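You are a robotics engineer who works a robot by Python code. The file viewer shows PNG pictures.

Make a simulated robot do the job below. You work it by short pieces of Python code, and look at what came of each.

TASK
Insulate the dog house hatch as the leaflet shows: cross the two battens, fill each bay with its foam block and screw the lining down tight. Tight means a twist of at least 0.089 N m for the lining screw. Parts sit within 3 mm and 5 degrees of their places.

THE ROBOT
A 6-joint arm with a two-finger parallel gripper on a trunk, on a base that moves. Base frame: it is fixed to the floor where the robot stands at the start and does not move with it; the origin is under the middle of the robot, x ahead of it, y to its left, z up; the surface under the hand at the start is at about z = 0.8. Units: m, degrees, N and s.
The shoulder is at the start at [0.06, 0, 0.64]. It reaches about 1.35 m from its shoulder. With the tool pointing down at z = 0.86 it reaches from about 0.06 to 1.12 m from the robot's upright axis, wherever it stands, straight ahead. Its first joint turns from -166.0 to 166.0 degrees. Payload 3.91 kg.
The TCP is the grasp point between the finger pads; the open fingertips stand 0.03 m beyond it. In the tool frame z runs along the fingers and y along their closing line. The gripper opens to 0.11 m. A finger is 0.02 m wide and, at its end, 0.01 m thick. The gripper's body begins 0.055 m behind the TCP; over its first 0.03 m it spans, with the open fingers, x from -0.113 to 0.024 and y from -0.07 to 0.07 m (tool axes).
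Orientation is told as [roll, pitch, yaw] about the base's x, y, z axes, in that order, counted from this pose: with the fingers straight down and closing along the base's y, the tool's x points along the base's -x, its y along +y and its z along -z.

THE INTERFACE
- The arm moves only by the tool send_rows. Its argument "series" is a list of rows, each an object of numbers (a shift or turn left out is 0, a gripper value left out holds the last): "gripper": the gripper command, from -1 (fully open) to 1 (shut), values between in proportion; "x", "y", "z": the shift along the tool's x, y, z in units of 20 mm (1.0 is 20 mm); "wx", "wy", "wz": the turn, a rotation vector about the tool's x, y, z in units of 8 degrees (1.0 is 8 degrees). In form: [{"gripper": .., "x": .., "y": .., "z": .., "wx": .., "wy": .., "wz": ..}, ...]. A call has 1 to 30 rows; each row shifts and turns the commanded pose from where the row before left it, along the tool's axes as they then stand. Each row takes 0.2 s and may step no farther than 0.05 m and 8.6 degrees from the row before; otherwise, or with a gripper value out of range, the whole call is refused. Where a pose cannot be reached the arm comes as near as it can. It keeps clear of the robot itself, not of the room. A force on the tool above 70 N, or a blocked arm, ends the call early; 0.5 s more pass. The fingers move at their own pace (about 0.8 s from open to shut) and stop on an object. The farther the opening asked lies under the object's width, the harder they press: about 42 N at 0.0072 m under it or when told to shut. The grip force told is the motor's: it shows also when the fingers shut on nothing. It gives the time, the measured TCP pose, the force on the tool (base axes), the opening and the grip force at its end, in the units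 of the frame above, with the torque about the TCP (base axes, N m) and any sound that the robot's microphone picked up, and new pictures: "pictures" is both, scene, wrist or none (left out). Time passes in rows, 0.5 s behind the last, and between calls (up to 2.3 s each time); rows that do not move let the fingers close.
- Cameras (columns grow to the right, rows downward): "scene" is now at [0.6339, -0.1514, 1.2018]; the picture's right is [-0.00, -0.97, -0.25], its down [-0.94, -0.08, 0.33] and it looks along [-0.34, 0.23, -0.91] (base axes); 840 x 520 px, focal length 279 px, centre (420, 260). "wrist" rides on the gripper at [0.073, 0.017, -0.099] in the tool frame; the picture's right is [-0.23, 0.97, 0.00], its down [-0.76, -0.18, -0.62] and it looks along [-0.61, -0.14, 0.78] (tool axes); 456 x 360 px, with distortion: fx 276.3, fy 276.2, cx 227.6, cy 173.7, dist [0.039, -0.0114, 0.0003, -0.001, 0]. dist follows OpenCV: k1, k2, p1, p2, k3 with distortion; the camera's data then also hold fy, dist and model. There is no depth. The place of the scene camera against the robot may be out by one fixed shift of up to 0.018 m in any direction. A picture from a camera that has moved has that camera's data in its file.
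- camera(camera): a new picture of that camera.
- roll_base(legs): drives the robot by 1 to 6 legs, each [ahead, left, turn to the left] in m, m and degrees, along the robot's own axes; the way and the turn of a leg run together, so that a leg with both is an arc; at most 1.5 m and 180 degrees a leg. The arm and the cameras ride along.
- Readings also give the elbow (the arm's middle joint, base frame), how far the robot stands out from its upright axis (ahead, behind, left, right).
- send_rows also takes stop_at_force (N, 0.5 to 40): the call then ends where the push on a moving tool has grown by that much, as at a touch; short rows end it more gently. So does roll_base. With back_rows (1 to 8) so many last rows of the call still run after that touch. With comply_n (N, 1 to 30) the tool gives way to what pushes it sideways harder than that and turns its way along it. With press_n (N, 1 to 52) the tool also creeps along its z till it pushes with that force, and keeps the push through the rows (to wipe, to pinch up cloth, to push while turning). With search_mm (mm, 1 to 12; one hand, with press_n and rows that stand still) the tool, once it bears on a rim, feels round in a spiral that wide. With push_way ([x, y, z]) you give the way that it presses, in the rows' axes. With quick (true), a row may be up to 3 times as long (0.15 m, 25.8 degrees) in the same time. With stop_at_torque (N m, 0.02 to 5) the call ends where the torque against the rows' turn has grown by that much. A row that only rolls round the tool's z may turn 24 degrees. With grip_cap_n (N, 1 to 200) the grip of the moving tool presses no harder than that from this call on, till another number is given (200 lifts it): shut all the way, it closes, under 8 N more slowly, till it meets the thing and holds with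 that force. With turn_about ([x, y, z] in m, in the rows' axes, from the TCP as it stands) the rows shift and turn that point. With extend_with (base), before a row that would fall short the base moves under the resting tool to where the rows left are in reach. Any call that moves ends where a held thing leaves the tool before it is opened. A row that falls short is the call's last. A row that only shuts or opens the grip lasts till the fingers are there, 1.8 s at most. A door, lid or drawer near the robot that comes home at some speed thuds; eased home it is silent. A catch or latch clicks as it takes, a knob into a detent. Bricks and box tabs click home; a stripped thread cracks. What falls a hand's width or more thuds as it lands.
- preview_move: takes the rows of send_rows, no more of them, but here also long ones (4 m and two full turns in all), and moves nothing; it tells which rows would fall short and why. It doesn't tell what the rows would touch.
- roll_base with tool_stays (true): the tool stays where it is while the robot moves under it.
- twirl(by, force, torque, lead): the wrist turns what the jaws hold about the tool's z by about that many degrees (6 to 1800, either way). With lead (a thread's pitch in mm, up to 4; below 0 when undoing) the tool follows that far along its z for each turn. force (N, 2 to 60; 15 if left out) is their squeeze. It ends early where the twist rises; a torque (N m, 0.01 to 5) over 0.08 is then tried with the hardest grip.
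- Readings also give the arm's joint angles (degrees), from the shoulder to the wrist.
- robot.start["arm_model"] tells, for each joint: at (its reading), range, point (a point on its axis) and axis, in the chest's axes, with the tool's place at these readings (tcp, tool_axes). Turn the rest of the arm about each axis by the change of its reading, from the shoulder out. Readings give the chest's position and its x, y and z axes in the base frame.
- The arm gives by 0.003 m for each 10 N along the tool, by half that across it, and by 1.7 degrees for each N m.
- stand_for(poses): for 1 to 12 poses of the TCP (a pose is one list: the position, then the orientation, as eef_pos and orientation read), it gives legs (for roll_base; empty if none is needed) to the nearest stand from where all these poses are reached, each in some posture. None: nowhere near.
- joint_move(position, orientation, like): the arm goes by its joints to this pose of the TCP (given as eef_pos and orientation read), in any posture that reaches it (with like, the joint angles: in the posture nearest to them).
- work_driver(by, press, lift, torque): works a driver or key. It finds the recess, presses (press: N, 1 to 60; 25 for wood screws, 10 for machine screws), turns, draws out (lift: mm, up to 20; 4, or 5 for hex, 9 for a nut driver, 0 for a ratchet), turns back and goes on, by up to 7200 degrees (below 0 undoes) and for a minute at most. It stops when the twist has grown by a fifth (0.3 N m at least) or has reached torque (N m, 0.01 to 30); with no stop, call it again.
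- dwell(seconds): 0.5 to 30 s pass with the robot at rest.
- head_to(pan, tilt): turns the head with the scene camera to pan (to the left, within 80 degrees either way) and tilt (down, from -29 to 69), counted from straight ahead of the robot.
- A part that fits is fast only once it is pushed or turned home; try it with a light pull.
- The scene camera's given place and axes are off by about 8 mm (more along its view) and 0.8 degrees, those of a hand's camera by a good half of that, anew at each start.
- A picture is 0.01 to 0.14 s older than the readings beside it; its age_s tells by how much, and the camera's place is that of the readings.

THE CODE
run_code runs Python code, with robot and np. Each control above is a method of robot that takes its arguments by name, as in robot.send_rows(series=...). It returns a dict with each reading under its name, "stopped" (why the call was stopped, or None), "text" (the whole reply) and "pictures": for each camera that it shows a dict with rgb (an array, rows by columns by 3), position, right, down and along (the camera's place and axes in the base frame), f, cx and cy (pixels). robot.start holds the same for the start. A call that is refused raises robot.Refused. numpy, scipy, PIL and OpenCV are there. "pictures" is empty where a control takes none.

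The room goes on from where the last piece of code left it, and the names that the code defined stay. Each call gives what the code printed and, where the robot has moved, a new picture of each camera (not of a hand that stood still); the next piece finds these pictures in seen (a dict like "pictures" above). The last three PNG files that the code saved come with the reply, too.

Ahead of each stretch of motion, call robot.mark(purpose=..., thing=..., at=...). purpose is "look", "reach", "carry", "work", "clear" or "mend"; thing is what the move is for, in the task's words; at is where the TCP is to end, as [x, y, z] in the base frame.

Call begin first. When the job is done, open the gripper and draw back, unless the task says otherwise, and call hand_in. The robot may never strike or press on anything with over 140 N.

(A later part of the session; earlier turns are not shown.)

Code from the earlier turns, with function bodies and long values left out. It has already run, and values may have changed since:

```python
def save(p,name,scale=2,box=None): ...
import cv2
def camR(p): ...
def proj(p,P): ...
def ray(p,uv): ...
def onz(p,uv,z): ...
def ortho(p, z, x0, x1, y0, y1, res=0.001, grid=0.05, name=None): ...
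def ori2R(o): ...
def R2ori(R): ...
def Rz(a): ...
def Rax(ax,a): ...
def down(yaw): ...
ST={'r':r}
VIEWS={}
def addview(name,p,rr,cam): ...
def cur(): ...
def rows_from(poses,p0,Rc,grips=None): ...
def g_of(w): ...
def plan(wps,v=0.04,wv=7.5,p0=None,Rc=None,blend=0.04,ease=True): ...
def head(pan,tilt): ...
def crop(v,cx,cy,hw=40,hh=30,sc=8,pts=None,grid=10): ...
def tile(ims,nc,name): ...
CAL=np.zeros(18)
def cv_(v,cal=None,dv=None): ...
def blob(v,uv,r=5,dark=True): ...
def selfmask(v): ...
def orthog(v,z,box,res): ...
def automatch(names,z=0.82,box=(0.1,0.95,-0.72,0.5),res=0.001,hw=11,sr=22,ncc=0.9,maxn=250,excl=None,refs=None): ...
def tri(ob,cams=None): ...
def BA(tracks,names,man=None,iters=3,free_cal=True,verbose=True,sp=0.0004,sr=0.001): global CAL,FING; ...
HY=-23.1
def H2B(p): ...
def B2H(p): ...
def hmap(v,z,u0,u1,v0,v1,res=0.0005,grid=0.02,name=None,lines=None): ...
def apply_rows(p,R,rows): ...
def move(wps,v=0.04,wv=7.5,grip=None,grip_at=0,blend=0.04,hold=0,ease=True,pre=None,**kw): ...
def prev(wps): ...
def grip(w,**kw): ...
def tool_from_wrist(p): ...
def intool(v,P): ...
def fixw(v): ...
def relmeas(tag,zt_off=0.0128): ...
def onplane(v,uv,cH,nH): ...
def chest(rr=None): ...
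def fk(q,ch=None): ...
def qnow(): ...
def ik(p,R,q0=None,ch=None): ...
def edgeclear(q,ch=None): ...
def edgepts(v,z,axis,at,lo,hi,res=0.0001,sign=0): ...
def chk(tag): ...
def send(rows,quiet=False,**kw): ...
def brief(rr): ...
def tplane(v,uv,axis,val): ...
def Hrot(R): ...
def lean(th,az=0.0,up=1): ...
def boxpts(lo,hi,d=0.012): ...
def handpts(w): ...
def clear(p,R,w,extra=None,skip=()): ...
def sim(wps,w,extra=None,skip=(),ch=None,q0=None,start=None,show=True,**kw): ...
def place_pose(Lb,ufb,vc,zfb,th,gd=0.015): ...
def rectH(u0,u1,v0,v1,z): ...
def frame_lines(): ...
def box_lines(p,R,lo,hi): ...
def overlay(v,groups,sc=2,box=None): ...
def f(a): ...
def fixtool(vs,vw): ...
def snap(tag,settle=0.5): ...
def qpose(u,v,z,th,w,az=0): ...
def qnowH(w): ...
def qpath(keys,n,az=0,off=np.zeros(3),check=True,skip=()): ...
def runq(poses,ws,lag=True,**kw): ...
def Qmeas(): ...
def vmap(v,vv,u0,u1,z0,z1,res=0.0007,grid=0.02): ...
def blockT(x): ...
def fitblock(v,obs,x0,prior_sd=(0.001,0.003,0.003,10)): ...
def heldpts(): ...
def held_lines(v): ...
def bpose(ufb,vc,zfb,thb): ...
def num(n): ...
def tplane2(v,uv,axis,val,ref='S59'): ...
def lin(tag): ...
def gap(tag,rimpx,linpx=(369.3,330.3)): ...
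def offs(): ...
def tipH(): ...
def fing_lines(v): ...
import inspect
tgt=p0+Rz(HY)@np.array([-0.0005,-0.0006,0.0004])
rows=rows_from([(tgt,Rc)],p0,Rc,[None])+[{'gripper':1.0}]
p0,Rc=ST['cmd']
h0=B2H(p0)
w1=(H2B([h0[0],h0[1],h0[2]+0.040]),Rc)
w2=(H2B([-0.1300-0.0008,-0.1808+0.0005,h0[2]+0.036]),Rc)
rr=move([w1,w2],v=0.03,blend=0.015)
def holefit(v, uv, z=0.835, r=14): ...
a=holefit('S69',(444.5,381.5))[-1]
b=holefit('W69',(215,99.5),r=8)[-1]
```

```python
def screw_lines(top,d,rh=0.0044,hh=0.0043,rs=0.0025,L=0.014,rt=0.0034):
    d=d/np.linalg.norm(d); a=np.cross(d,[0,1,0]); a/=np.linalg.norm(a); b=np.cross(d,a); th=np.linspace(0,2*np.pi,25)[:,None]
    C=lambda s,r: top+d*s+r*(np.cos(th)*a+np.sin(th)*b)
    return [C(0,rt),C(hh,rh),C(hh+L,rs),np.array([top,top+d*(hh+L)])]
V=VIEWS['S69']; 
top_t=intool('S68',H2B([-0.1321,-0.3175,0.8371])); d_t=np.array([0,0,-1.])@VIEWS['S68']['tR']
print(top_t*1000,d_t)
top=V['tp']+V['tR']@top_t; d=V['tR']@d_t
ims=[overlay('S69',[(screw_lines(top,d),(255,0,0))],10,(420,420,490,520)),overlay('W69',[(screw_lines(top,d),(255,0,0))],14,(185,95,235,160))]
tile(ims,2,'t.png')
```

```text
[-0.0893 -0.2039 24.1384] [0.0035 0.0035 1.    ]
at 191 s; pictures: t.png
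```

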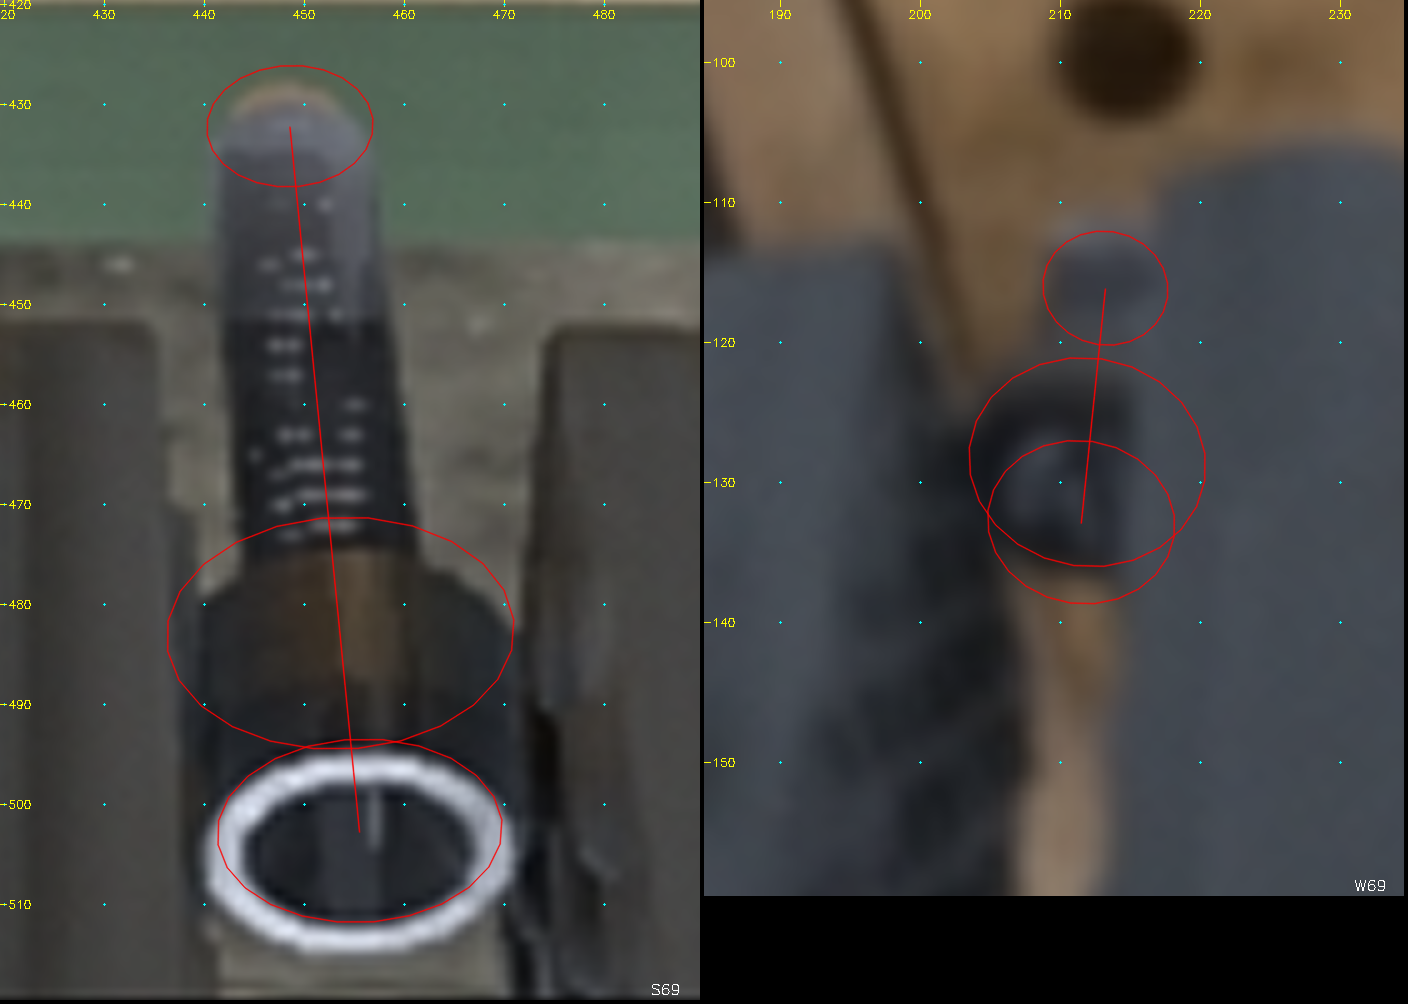

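```python
p0,Rc=ST['cmd']
tgt=p0+Rz(HY)@np.array([0.0003,-0.0002,-0.0195])
rr=move([(tgt,Rc)],v=0.008)
snap('70')
V=VIEWS['S70']; top_t=np.array([0.00055,-0.0001,0.0242])
top=V['tp']+V['tR']@top_t; d=V['tR']@d_t
print('tip',B2H(top+d*0.0183)*1000)
def hole_lines(c,z=0.835,r=0.00325):
    th=np.linspace(0,2*np.pi,25); return [np.array([H2B([c[0]+r*np.cos(t),c[1]+r*np.sin(t),z]) for t in th])]
hl=hole_lines((-0.1299,-0.1805))
ims=[overlay('S70',[(screw_lines(top,d),(255,0,0)),(hl,(0,255,0))],9,(415,410,495,520)),overlay('W70',[(screw_lines(top,d),(255,0,0)),(hl,(0,255,0))],14,(185,95,235,160))]
tile(ims,2,'t.png')
```

```text
t 192.2 F [-0.4, -0.7, -1.1] T [0.0, 0.01, 0.01] w 0.0078 ff 28.5 q [69.9, 17.4, 0.0, 88.3, 0.1, 73.8, -47.3]
   rows 4 H [-129.3 -181.4  879.4] err mm(H) [ 1.2 -0.9  0.6] deg(H) [-0.12 -0.35 -0.35] F(H) [-0.1 -0.8 -1.1]
snap 70 H [-130.4 -180.7  879.2] meas-cmd [ 0.1 -0.2  0.4] [-0.12 -0.35 -0.35] Fm(H) [ 0.12 -0.07  0.01] w 0.0078
tip [-130.9188 -180.9057  836.6826]
at 193 s; pictures: scene, wrist, t.png
```

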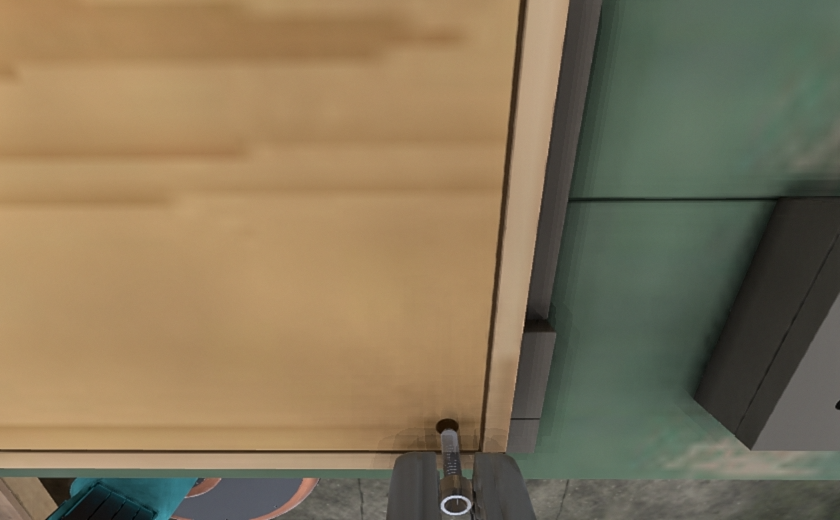

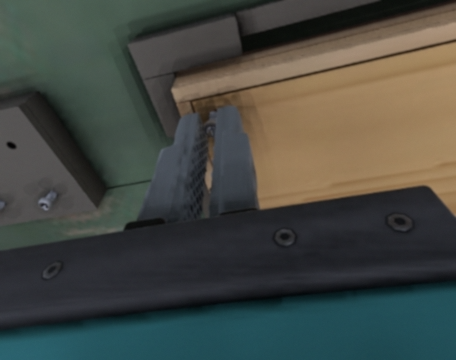

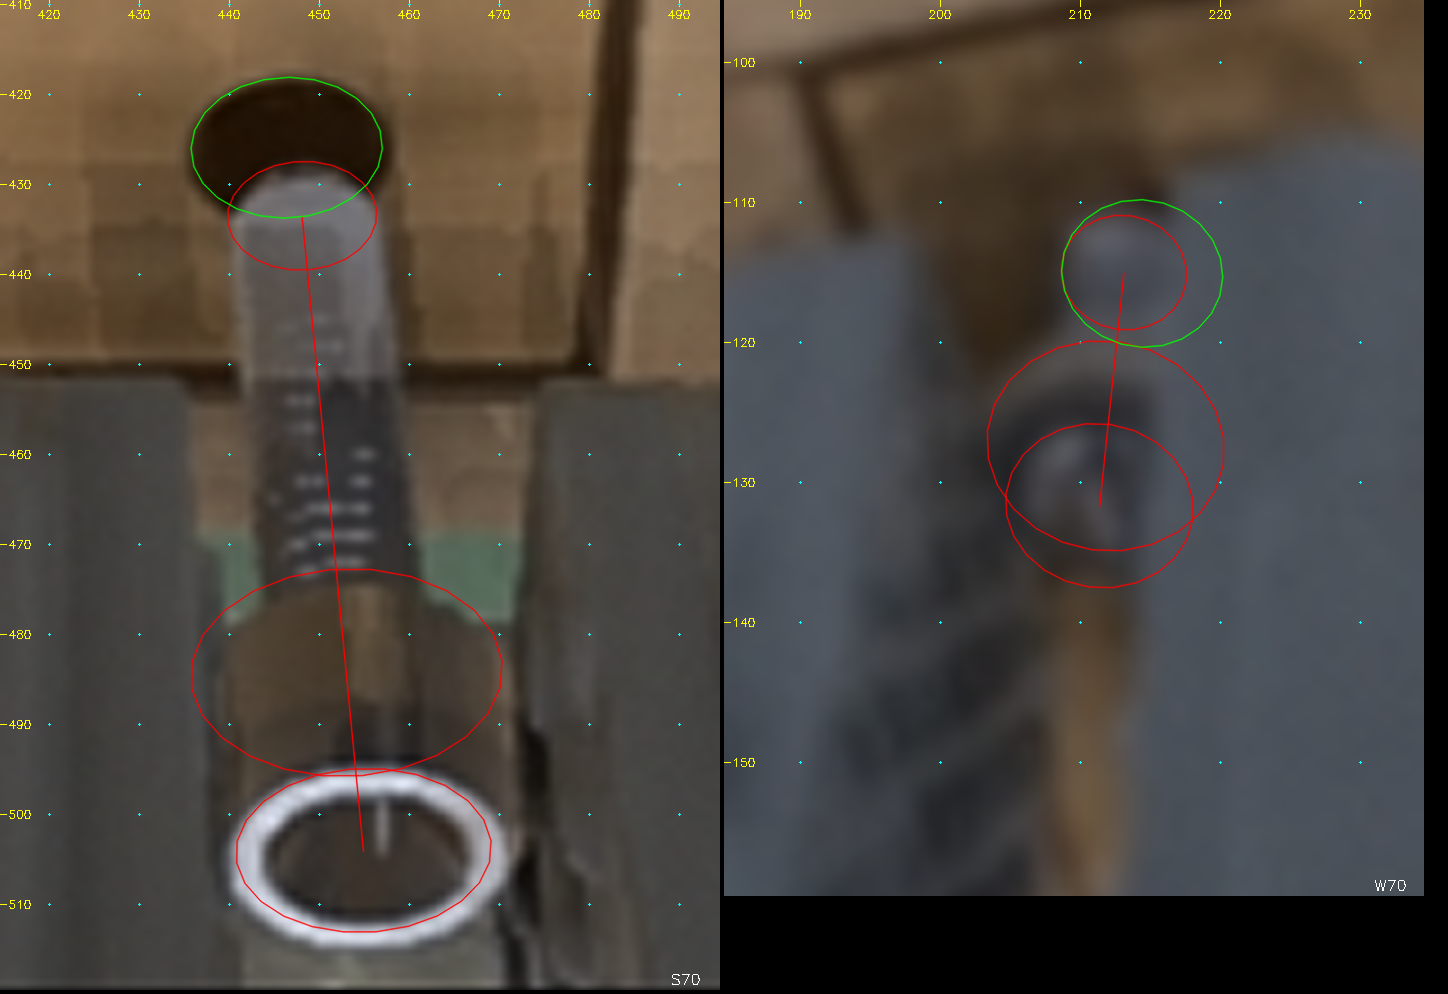

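```python
p0,Rc=ST['cmd']
a=p0+Rz(HY)@np.array([0.0008,0.0003,-0.0005])
poses=[(a,Rc)]+[(a+np.array([0,0,-0.001*k]),Rc) for k in range(1,11)]
rows=rows_from(poses,p0,Rc,[None]*len(poses))
rr=send(rows,stop_at_force=3)
print(rr['stopped'])
snap('71')
def show_screw(tag,top_t,hc,d_=None):
    V=VIEWS['S'+tag]; top=V['tp']+V['tR']@top_t; d=V['tR']@(d_t if d_ is None else d_)
    print('tip',(B2H(top+d*0.0183)*1000).round(2),'top',(B2H(top)*1000).round(2))
    hl=hole_lines(hc)
    ims=[overlay('S'+tag,[(screw_lines(top,d),(255,0,0)),(hl,(0,255,0))],9,(415,410,495,520)),overlay('W'+tag,[(screw_lines(top,d),(255,0,0)),(hl,(0,255,0))],14,(185,95,235,160))]
    tile(ims,2,'t.png')
show_screw('71',top_t,(-0.1299,-0.1805))
```

```text
t 195.3 F [-0.5, 2.8, -1.6] T [0.05, 0.03, 0.0] w 0.0078 ff 28.4 q [69.8, 17.7, 0.0, 88.8, 0.0, 73.1, -47.3]
   > stopped in row 10: the force on the tool changed by as much as was asked; the commanded pose now lies on the row's line, as far along as the tool got
stopped in row 10: the force on the tool changed by as much as was asked; the commanded pose now lies on the row's line, as far along as the tool got
snap 71 H [-129.5 -180.8  870.3] meas-cmd [ 0.2 -0.6 -0.3] [-0.02 -0.35 -0.35] Fm(H) [-0.98  2.29 -1.53] w 0.0078
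tip [-130.06 -180.92  827.77] top [-130.03 -180.96  846.07]
at 196 s; pictures: scene, wrist, t.png
```

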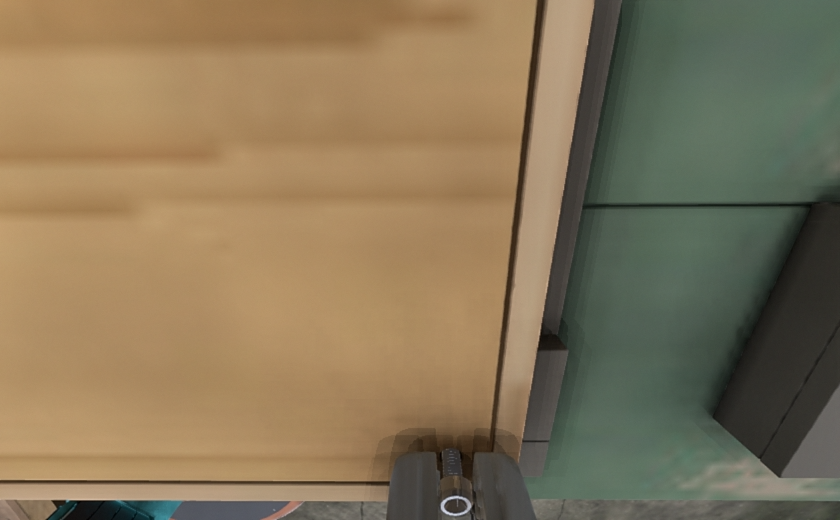

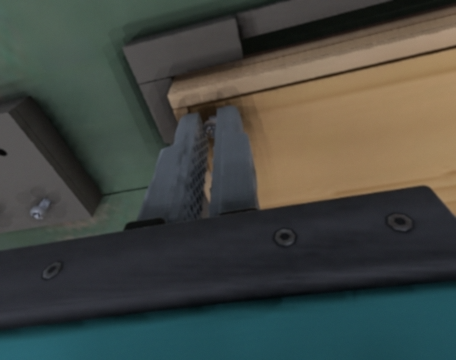

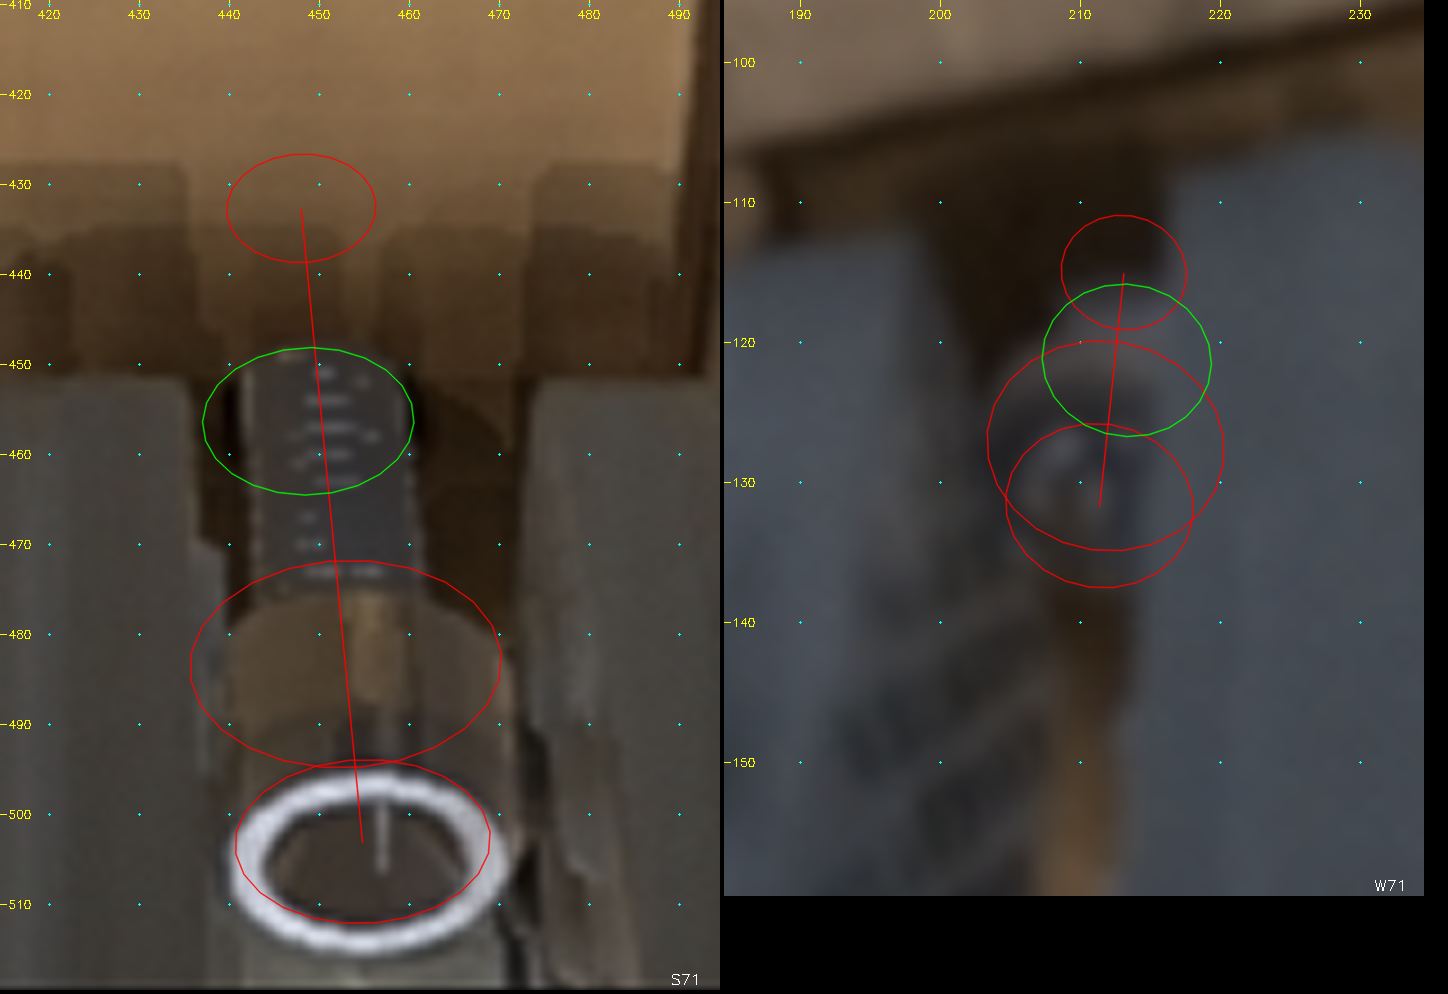

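```python
robot.mark(purpose='work',thing='lining screw 1',at=[float(x) for x in H2B([-0.130,-0.1806,0.8652])])
rr=robot.twirl(by=360,force=15,torque=0.13,lead=0.8); ST['r']=rr
print(rr['text'])
cmd_before=ST['cmd']; ST['cmd']=cur()
snap('72')
tile([crop('S72',456,460,70,60,6),crop('W72',210,125,50,45,8)],2,'t.png')
```

```text
time: 212.7
eef_pos: [0.2652, -0.1906, 0.8696]
orientation: [0.0, -0.2, 156.7]
ft_force: [0.0, 0.1, 0.3]
mean force: [-0.13, 0.33, -0.43]
wrist_torque: [0.02, -0.01, 0.03]
gripper_width: 0.0149
finger_force: 0.1
joint angles: [69.9, 17.8, 0.0, 88.8, 0.0, 73.3, 132.7]
elbow: [0.0847, 0.3226, 1.1914]
robot x, y, heading: [-0.0502, 0.5353, -0.8]
stands out: [0.414, 0.305, 0.305, 0.789]
chest position: [0.0117, 0.5324, 0.6399]
chest axes: [[0.9999, -0.013, -0.0033], [0.013, 0.9999, 0.0046], [0.0033, -0.0046, 1.0]]
head pan, tilt: [0.0, 20.0]
fingers rolled: 360.0
strokes: 3
snap 72 H [-129.9 -182.4  868.9] meas-cmd [-0.3 -0.  -0.7] [0. 0. 0.] Fm(H) [-0.4   0.05  0.04] w 0.0149
at 213 s; pictures: scene, wrist, t.png
```

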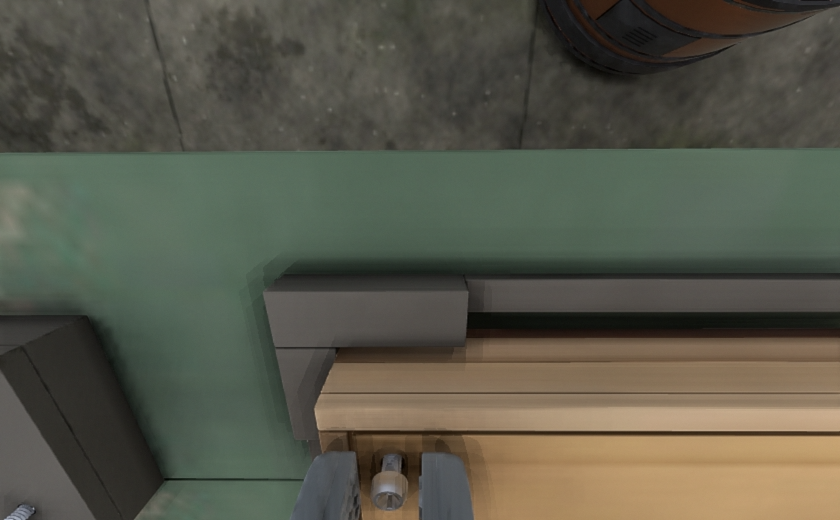

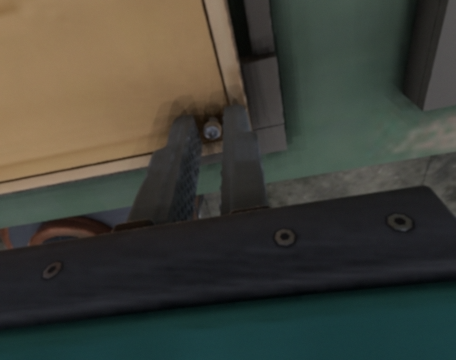

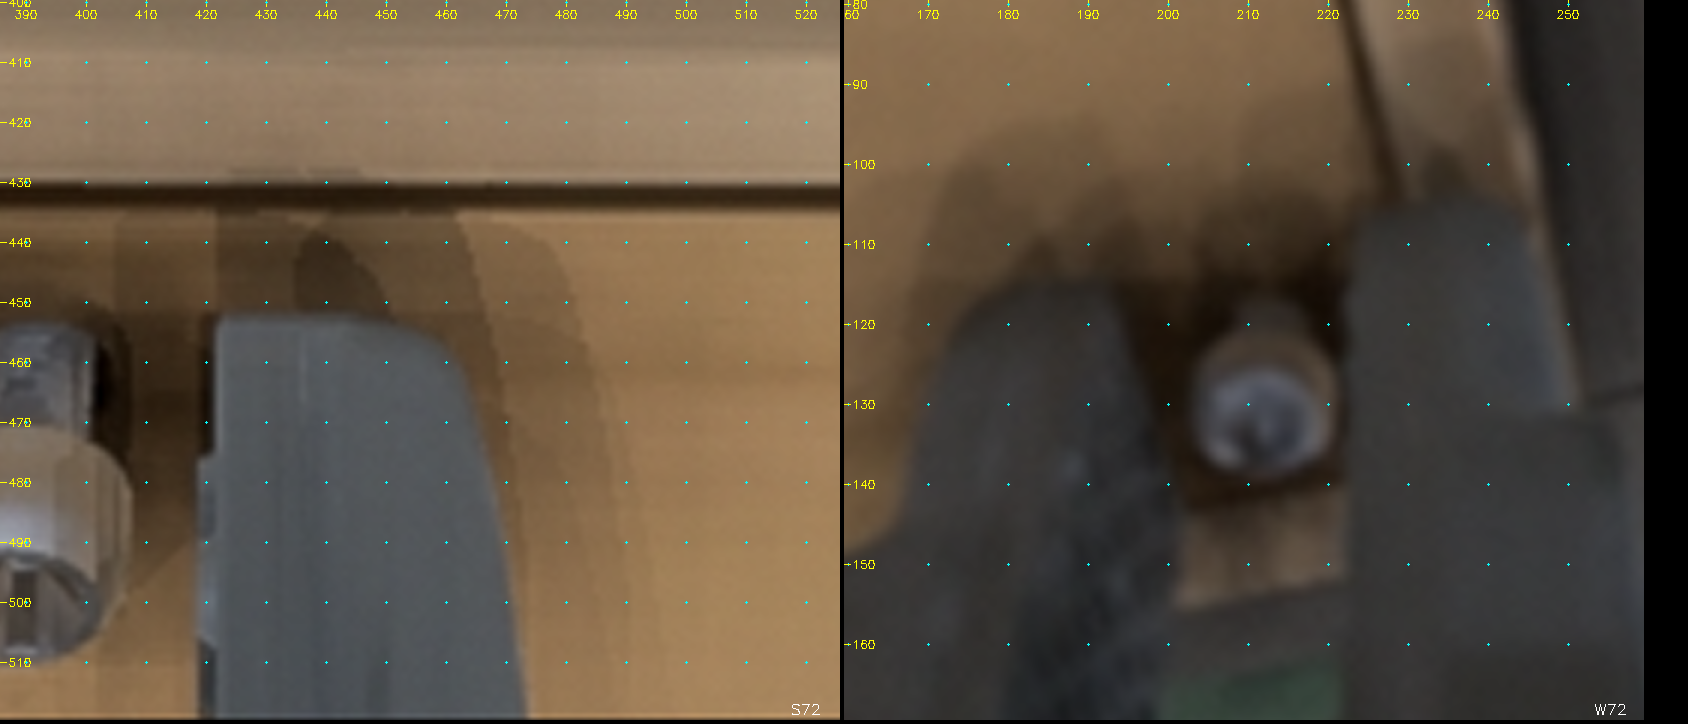

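```python
def show_screwH(tag,uvz,hc=None,sc=9):
    top=H2B(np.array(uvz)/1000); d=np.array([0,0,-1.]); ims=[]
    for n,hw,hh,s in (('S'+tag,40,45,sc),('W'+tag,25,28,14)):
        c=proj(cv_(n),top+d*0.004)[0]; x,y=int(c[0]),int(c[1])
        if n[0]=='S': y=min(y,520-hh)
        g=[(screw_lines(top,d,rh=0.00425,hh=0.004,rt=0.0035,L=max(0.0001,top[2]-0.004-0.835)),(255,0,0))]
        if hc is not None: g.append((hole_lines(hc),(0,255,0)))
        ims.append(overlay(n,g,s,(x-hw,y-hh,x+hw,y+hh))); ims.append(crop(n,x,y,hw,hh,s,grid=0))
    print('in tool',(intool('S'+tag,top)*1000).round(2))
    tile(ims,2,'t.png')
print(B2H(tri({'S72':(389.3,500.3),'W72':(211.3,132.0)}))*1000)
show_screwH('72',(-130.1,-180.6,845.0),(-0.1299,-0.1805))
```

```text
[-130.2792 -181.6686  844.3667]
in tool [-0.13 -1.79 23.87]
at 213 s; pictures: t.png
```

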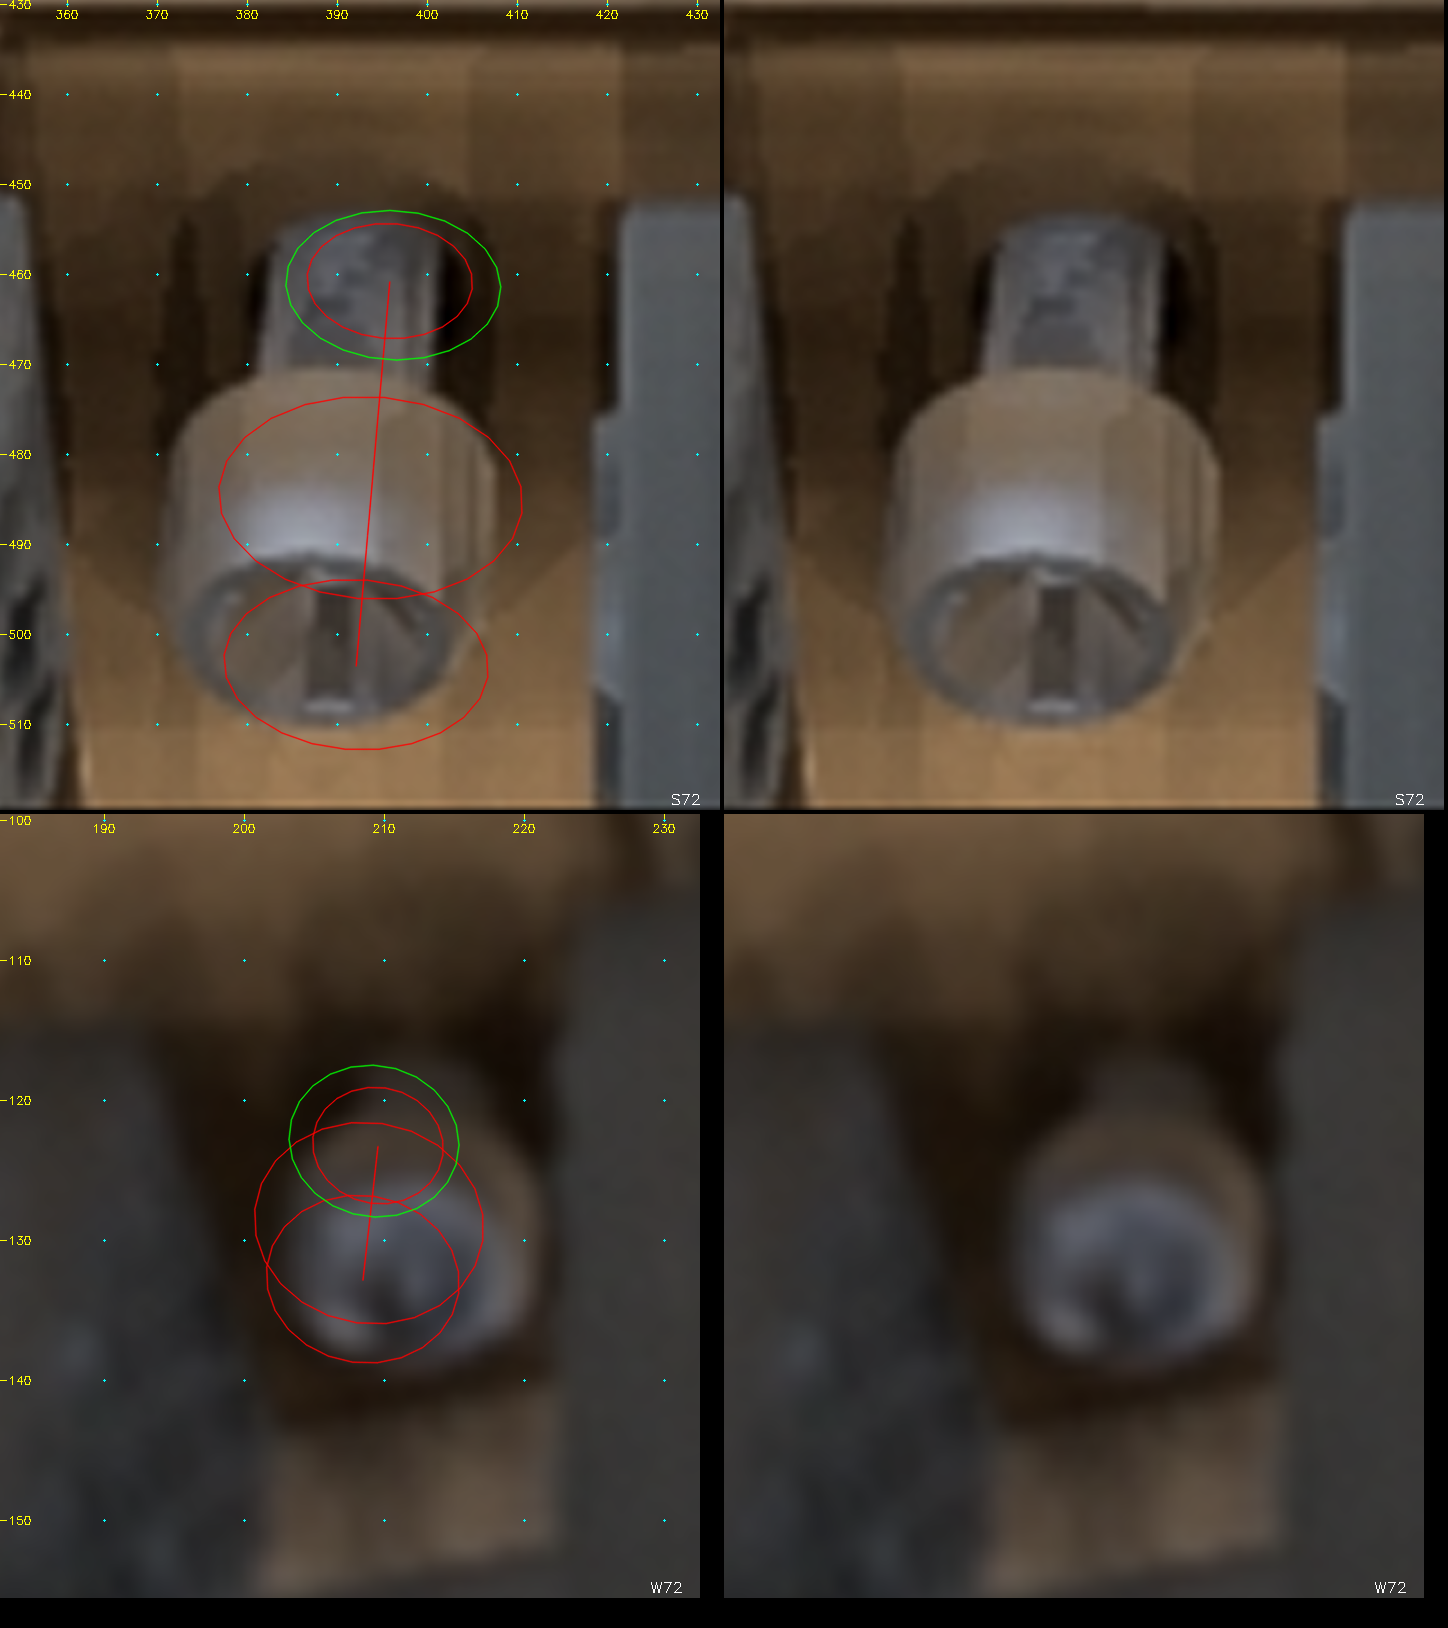

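```python
def headz(n,ring,faredge,r=0.00325):
    c=cv_(n); pe=onz(c,np.array([faredge]),0.835)[0]
    f=-VIEWS[n]['tR'][:,0]; f[2]=0; f/=np.linalg.norm(f)   # toward the camera side
    ax=pe-f*r; d=ray(c,ring)[0]; t=((ax-c['position'])@f)/(d@f)
    P=c['position']+d*t; return (B2H(P)*1000).round(2), (intool(n,P)*1000).round(2)
print(headz('S71',(455.3,505.4),(449,448.0))); print(headz('S72',(389.3,500.3),(393,452.7)))
print(intool('S72',cv_('S72')['position'])*1000)
print(intool('S72',tri({'S72':(389.3,500.3),'W72':(211.3,132.0)}))*1000)
print(CAL.round(4))
```

```text
(array([-129.86, -181.01,  846.62]), array([ 0.38, -0.15, 23.65]))
(array([-129.97, -181.35,  844.26]), array([ 0.01, -1.04, 24.61]))
[-77.3343  -8.7146 -18.553 ]
[-0.3008 -0.7223 24.5078]
[ 0.001   0.0088  0.0033  0.0001 -0.0069 -0.0082 -0.      0.0002  0.0001  0.0033  0.0076  0.0033  0.004   0.0019  0.0061  0.0085  0.0027  0.0021]
at 213 s; pictures: none, as the robot has not moved
```

```python
def roll_rows(a,step=23.9):
    n=int(np.ceil(abs(a)/step)); return [{'wz':a/n/8} for _ in range(n)]
rows=roll_rows(-286)+[{'x':0.0}]
r=robot.preview_move(series=rows); print(r['text'])
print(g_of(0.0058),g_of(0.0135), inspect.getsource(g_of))
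p0,Rc=ST['cmd']
for a in range(0,360,30):
    print(a,clear(p0+np.array([0,0,-0.0035]),Rc@Rz(a),0.014,None,())[:3])
```

```text
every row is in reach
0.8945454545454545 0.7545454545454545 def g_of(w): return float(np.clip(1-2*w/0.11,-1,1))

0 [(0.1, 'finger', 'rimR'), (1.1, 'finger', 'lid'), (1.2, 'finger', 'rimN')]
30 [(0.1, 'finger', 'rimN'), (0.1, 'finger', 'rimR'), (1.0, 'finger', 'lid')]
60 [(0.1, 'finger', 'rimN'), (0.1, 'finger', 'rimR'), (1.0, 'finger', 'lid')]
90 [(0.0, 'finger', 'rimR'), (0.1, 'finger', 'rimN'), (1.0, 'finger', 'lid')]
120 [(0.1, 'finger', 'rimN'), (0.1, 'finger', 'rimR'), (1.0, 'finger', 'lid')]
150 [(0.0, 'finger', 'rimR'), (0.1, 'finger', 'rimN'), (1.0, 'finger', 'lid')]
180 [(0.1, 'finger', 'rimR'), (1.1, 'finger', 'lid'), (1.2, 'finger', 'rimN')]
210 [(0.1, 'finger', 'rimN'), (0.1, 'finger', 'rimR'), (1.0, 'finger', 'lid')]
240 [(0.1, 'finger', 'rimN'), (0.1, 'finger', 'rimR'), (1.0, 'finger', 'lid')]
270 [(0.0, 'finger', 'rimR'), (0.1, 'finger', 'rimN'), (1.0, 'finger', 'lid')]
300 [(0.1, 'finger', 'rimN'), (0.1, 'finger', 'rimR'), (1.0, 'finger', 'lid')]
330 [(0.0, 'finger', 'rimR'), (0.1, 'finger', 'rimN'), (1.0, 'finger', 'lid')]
at 213 s; pictures: scene, wrist
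```

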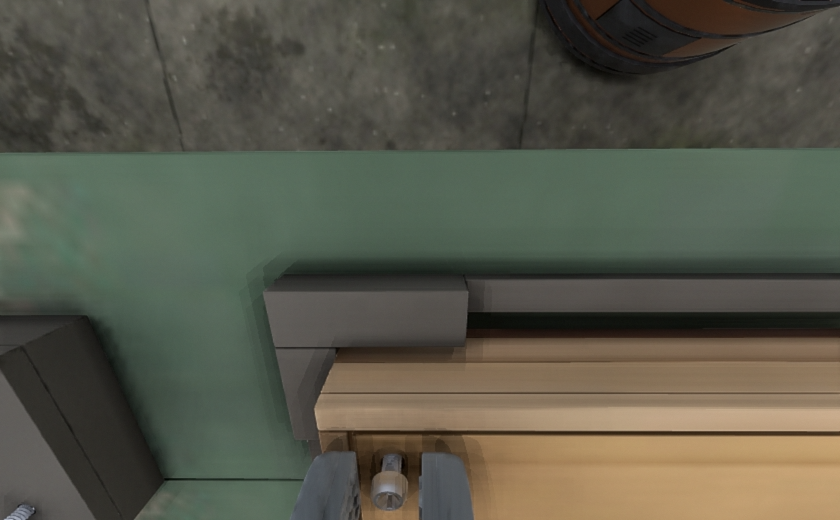

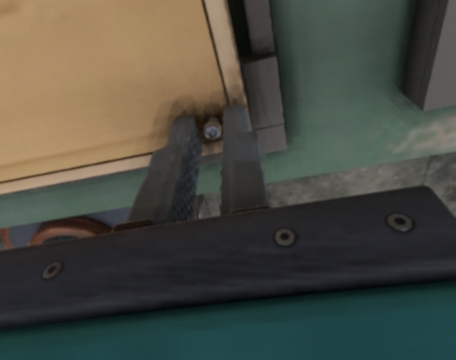

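```python
print([ [c for c in clear(p0+np.array([0,0,-0.0035]),Rc@Rz(a),0.014,None,()) if c[1]!='finger'][:1] for a in range(0,360,30)])
def stroke(back,fwd,dz=0.0,dxy=(0,0),wg=0.0056,wo=0.0145,**kw):
    rows=roll_rows(-back) if back else []
    rows+=[{'x':dxy[0]/0.02,'y':dxy[1]/0.02,'z':dz/0.02},{'gripper':g_of(wg)}]
    rows+=roll_rows(fwd)+[{'x':0.0},{'gripper':g_of(wo)}]
    return rows
p0,Rc=ST['cmd']; Rb=Rc@Rz(-286)
dl=(Rz(HY)@np.array([-0.0004,0.00045,0]))@Rb
rows=stroke(286,310,0.0,dl[:2]); print(len(rows))
rr=send(rows,grip_cap_n=200); print(rr['text'])
snap('73')
tile([crop('S73',410,460,70,60,7),crop('W73',210,125,50,45,8)],2,'t.png')
```

```text
[[(85.0, 'palm', 'rimR')], [(85.0, 'palm', 'rimR')], [(84.9, 'palm', 'rimR')], [(84.9, 'palm', 'rimR')], [(84.8, 'palm', 'rimR')], [(84.7, 'head', 'rimR')], [(84.7, 'head', 'rimR')], [(84.6, 'head', 'rimR')], [(84.8, 'head', 'rimR')], [(84.9, 'palm', 'rimR')], [(84.8, 'palm', 'rimR')], [(84.9, 'palm', 'rimR')]]
29
t 219.9 F [0.1, -0.3, 0.3] T [-0.01, 0.0, 0.01] w 0.0148 ff 0.1 q [69.8, 17.7, 0.0, 88.9, -0.2, 73.3, 156.8]
   > mean force: [-0.88, 0.77, -0.8]
time: 219.9
eef_pos: [0.2657, -0.189, 0.868]
orientation: [0.1, -0.4, 132.7]
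ft_force: [0.1, -0.3, 0.3]
mean force: [-0.88, 0.77, -0.8]
wrist_torque: [-0.01, 0.0, 0.01]
gripper_width: 0.0148
finger_force: 0.1
joint angles: [69.8, 17.7, 0.0, 88.9, -0.2, 73.3, 156.8]
elbow: [0.0802, 0.3253, 1.1913]
joints allow a turn about the tool's z of: [10.0, -330.0]
robot x, y, heading: [-0.0501, 0.5353, -0.8]
stands out: [0.386, 0.305, 0.305, 0.811]
chest position: [0.0117, 0.5324, 0.6399]
chest axes: [[0.9999, -0.0128, -0.0033], [0.0128, 0.9999, 0.0046], [0.0033, -0.0046, 1.0]]
head pan, tilt: [0.0, 20.0]
snap 73 H [-130.9 -181.5  868.6] meas-cmd [-0.9  0.4 -1. ] [0.03 0.11 0.2 ] Fm(H) [-0.46  0.14  0.1 ] w 0.0148
at 220 s; pictures: scene, wrist, t.png
```

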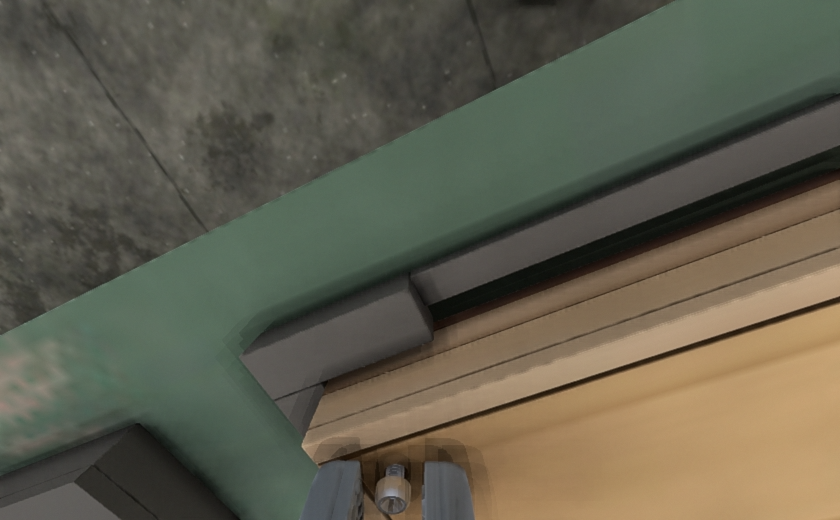

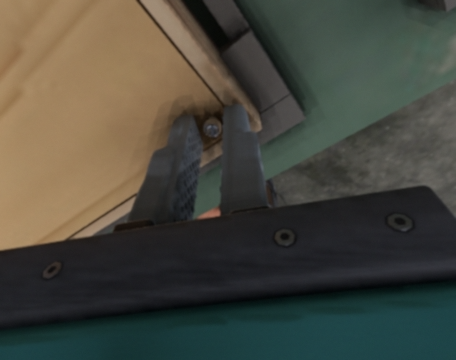

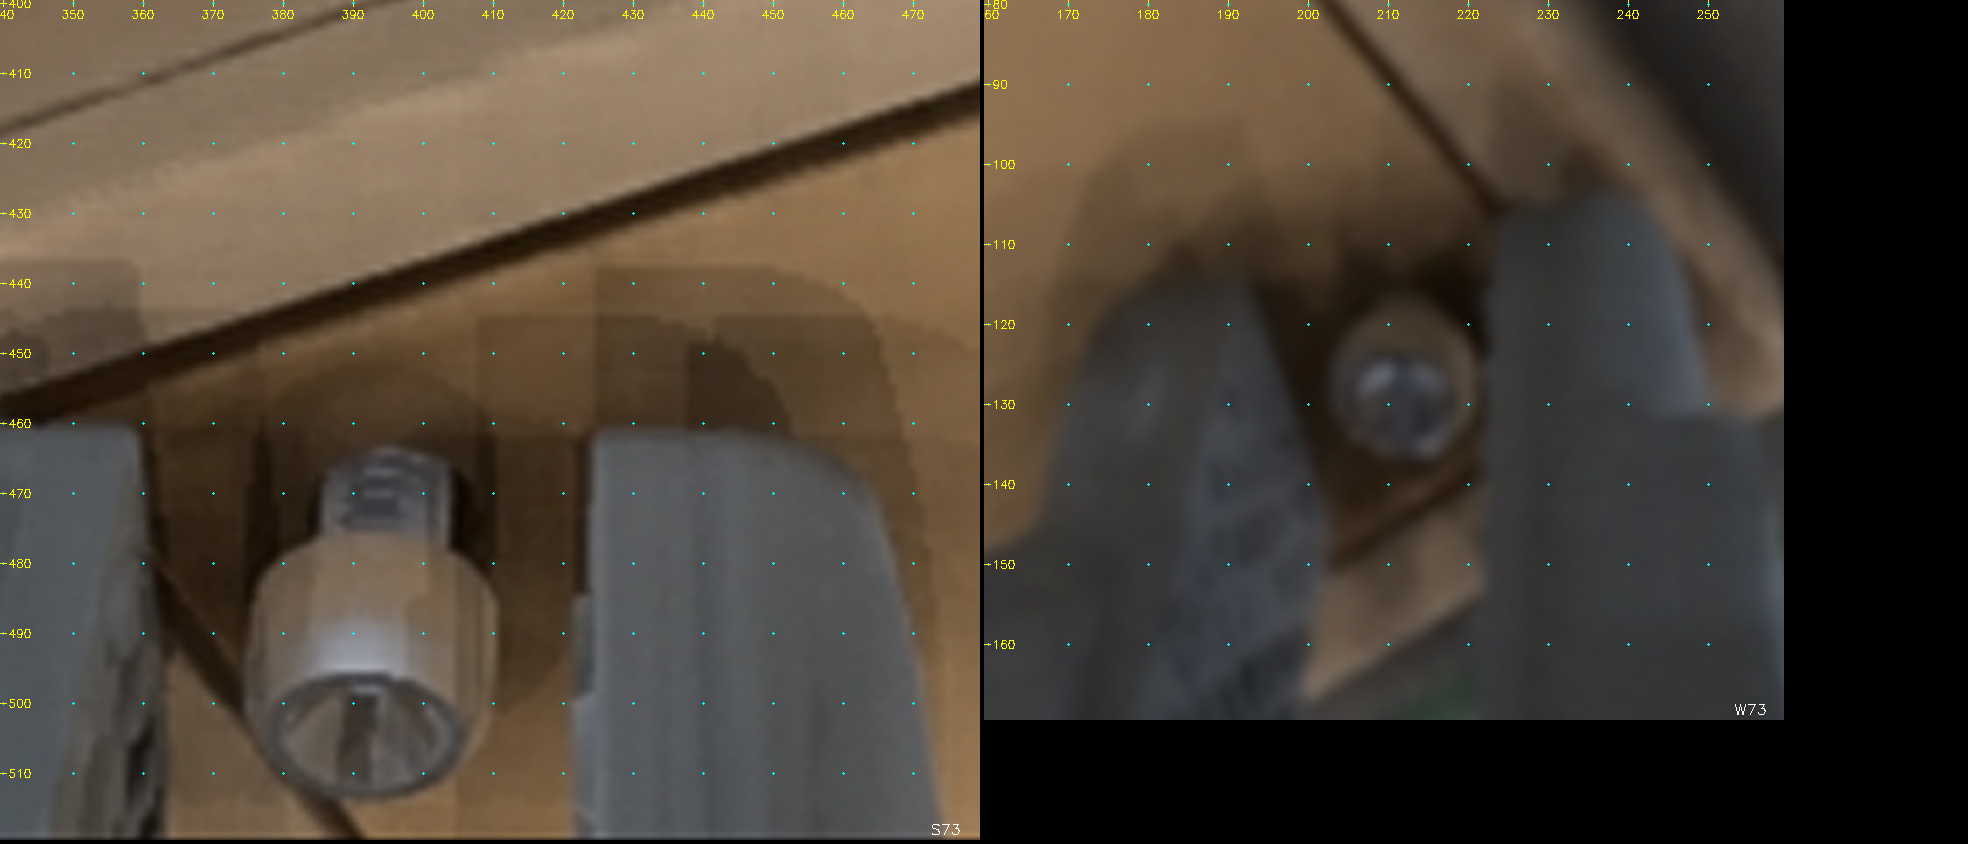

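```python
print(headz('S73',(392,504.7),(396,463.3)))
P=tri({'S73':(392,504.7),'W73':(212,130)}); print(B2H(P)*1000, intool('S73',P)*1000)
```

```text
(array([-130.47, -181.41,  842.88]), array([ 0.49, -0.35, 25.77]))
[-130.8765 -181.4361  843.0375] [ 0.1293 -0.1605 25.6103]
at 220 s; pictures: none, as the robot has not moved
```

```python
for dz in (0.0010,0.0011):
    rr=send(stroke(310,310,dz))
snap('74')
tile([crop('S74',410,460,70,60,7),crop('W74',210,125,50,45,8)],2,'t.png')
```

```text
t 227.3 F [0.7, -0.1, 0.0] T [-0.03, 0.04, -0.02] w 0.0147 ff 0.0 q [69.9, 17.8, 0.0, 88.8, 0.1, 73.4, 156.8]
   > mean force: [-0.6, 0.21, -2.04]
t 234.2 F [0.7, -0.8, -0.1] T [-0.05, 0.01, 0.0] w 0.0151 ff 0.0 q [69.9, 17.7, 0.0, 89.0, 0.1, 73.0, 156.8]
   > mean force: [0.78, 1.08, -1.78]
snap 74 H [-130.7 -181.8  867.2] meas-cmd [-0.6  0.1 -0.3] [ 0.13 -0.15 -0.  ] Fm(H) [-0.01  0.02 -0.15] w 0.0151
at 235 s; pictures: scene, wrist, t.png
```

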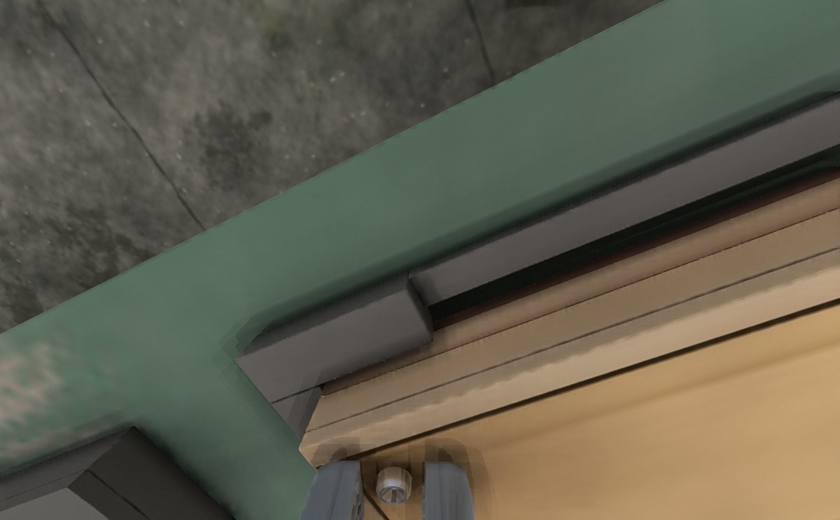

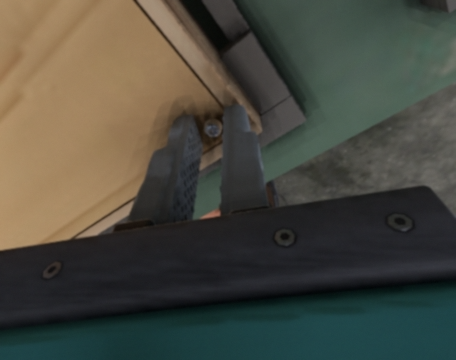

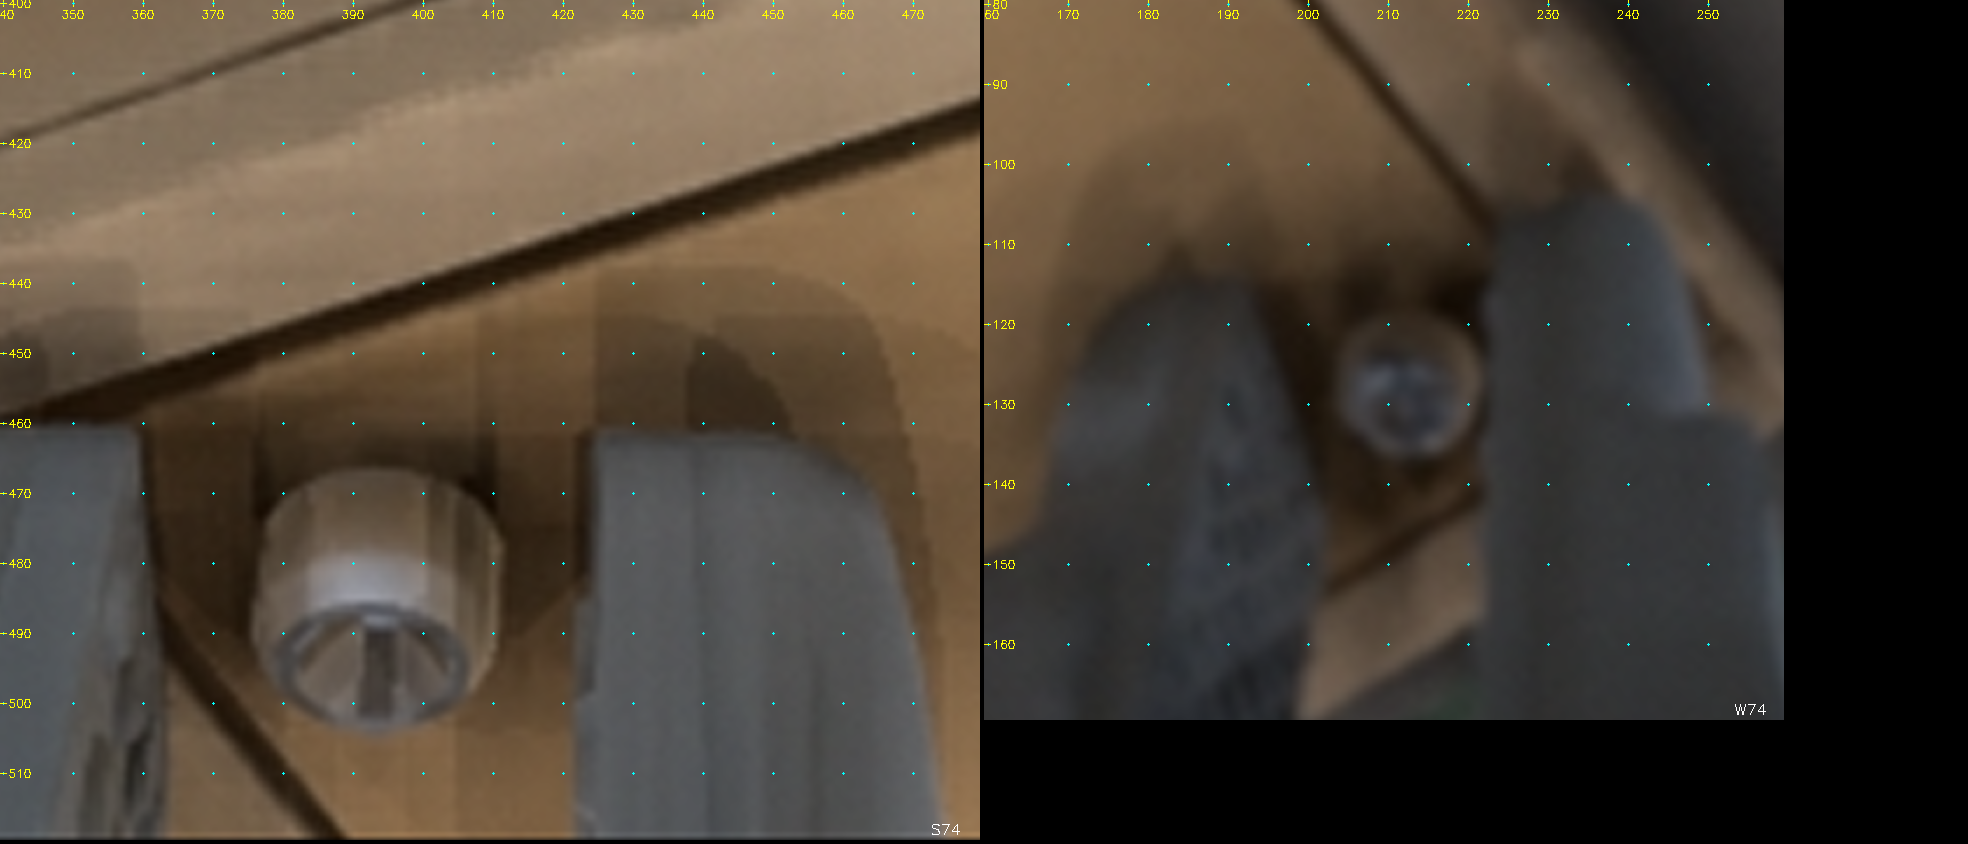

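```python
P=tri({'S74':(393,494.7),'W74':(212.6,130)}); print(B2H(P)*1000, intool('S74',P)*1000)
print(tipH()*1000)
# lining corner / rim features in both views for a true height of the hand
ims=[]
for t in ('73','74'):
    ims.append(hmap('S'+t,0.835,-0.160,-0.110,-0.210,-0.130,0.0001,0.01))
tile(ims,2,'t.png')
```

```text
[-131.3422 -181.1907  839.9631] [-0.8041 -0.2483 27.2197]
[-130.7128 -181.7411  837.481 ]
at 235 s; pictures: t.png
```

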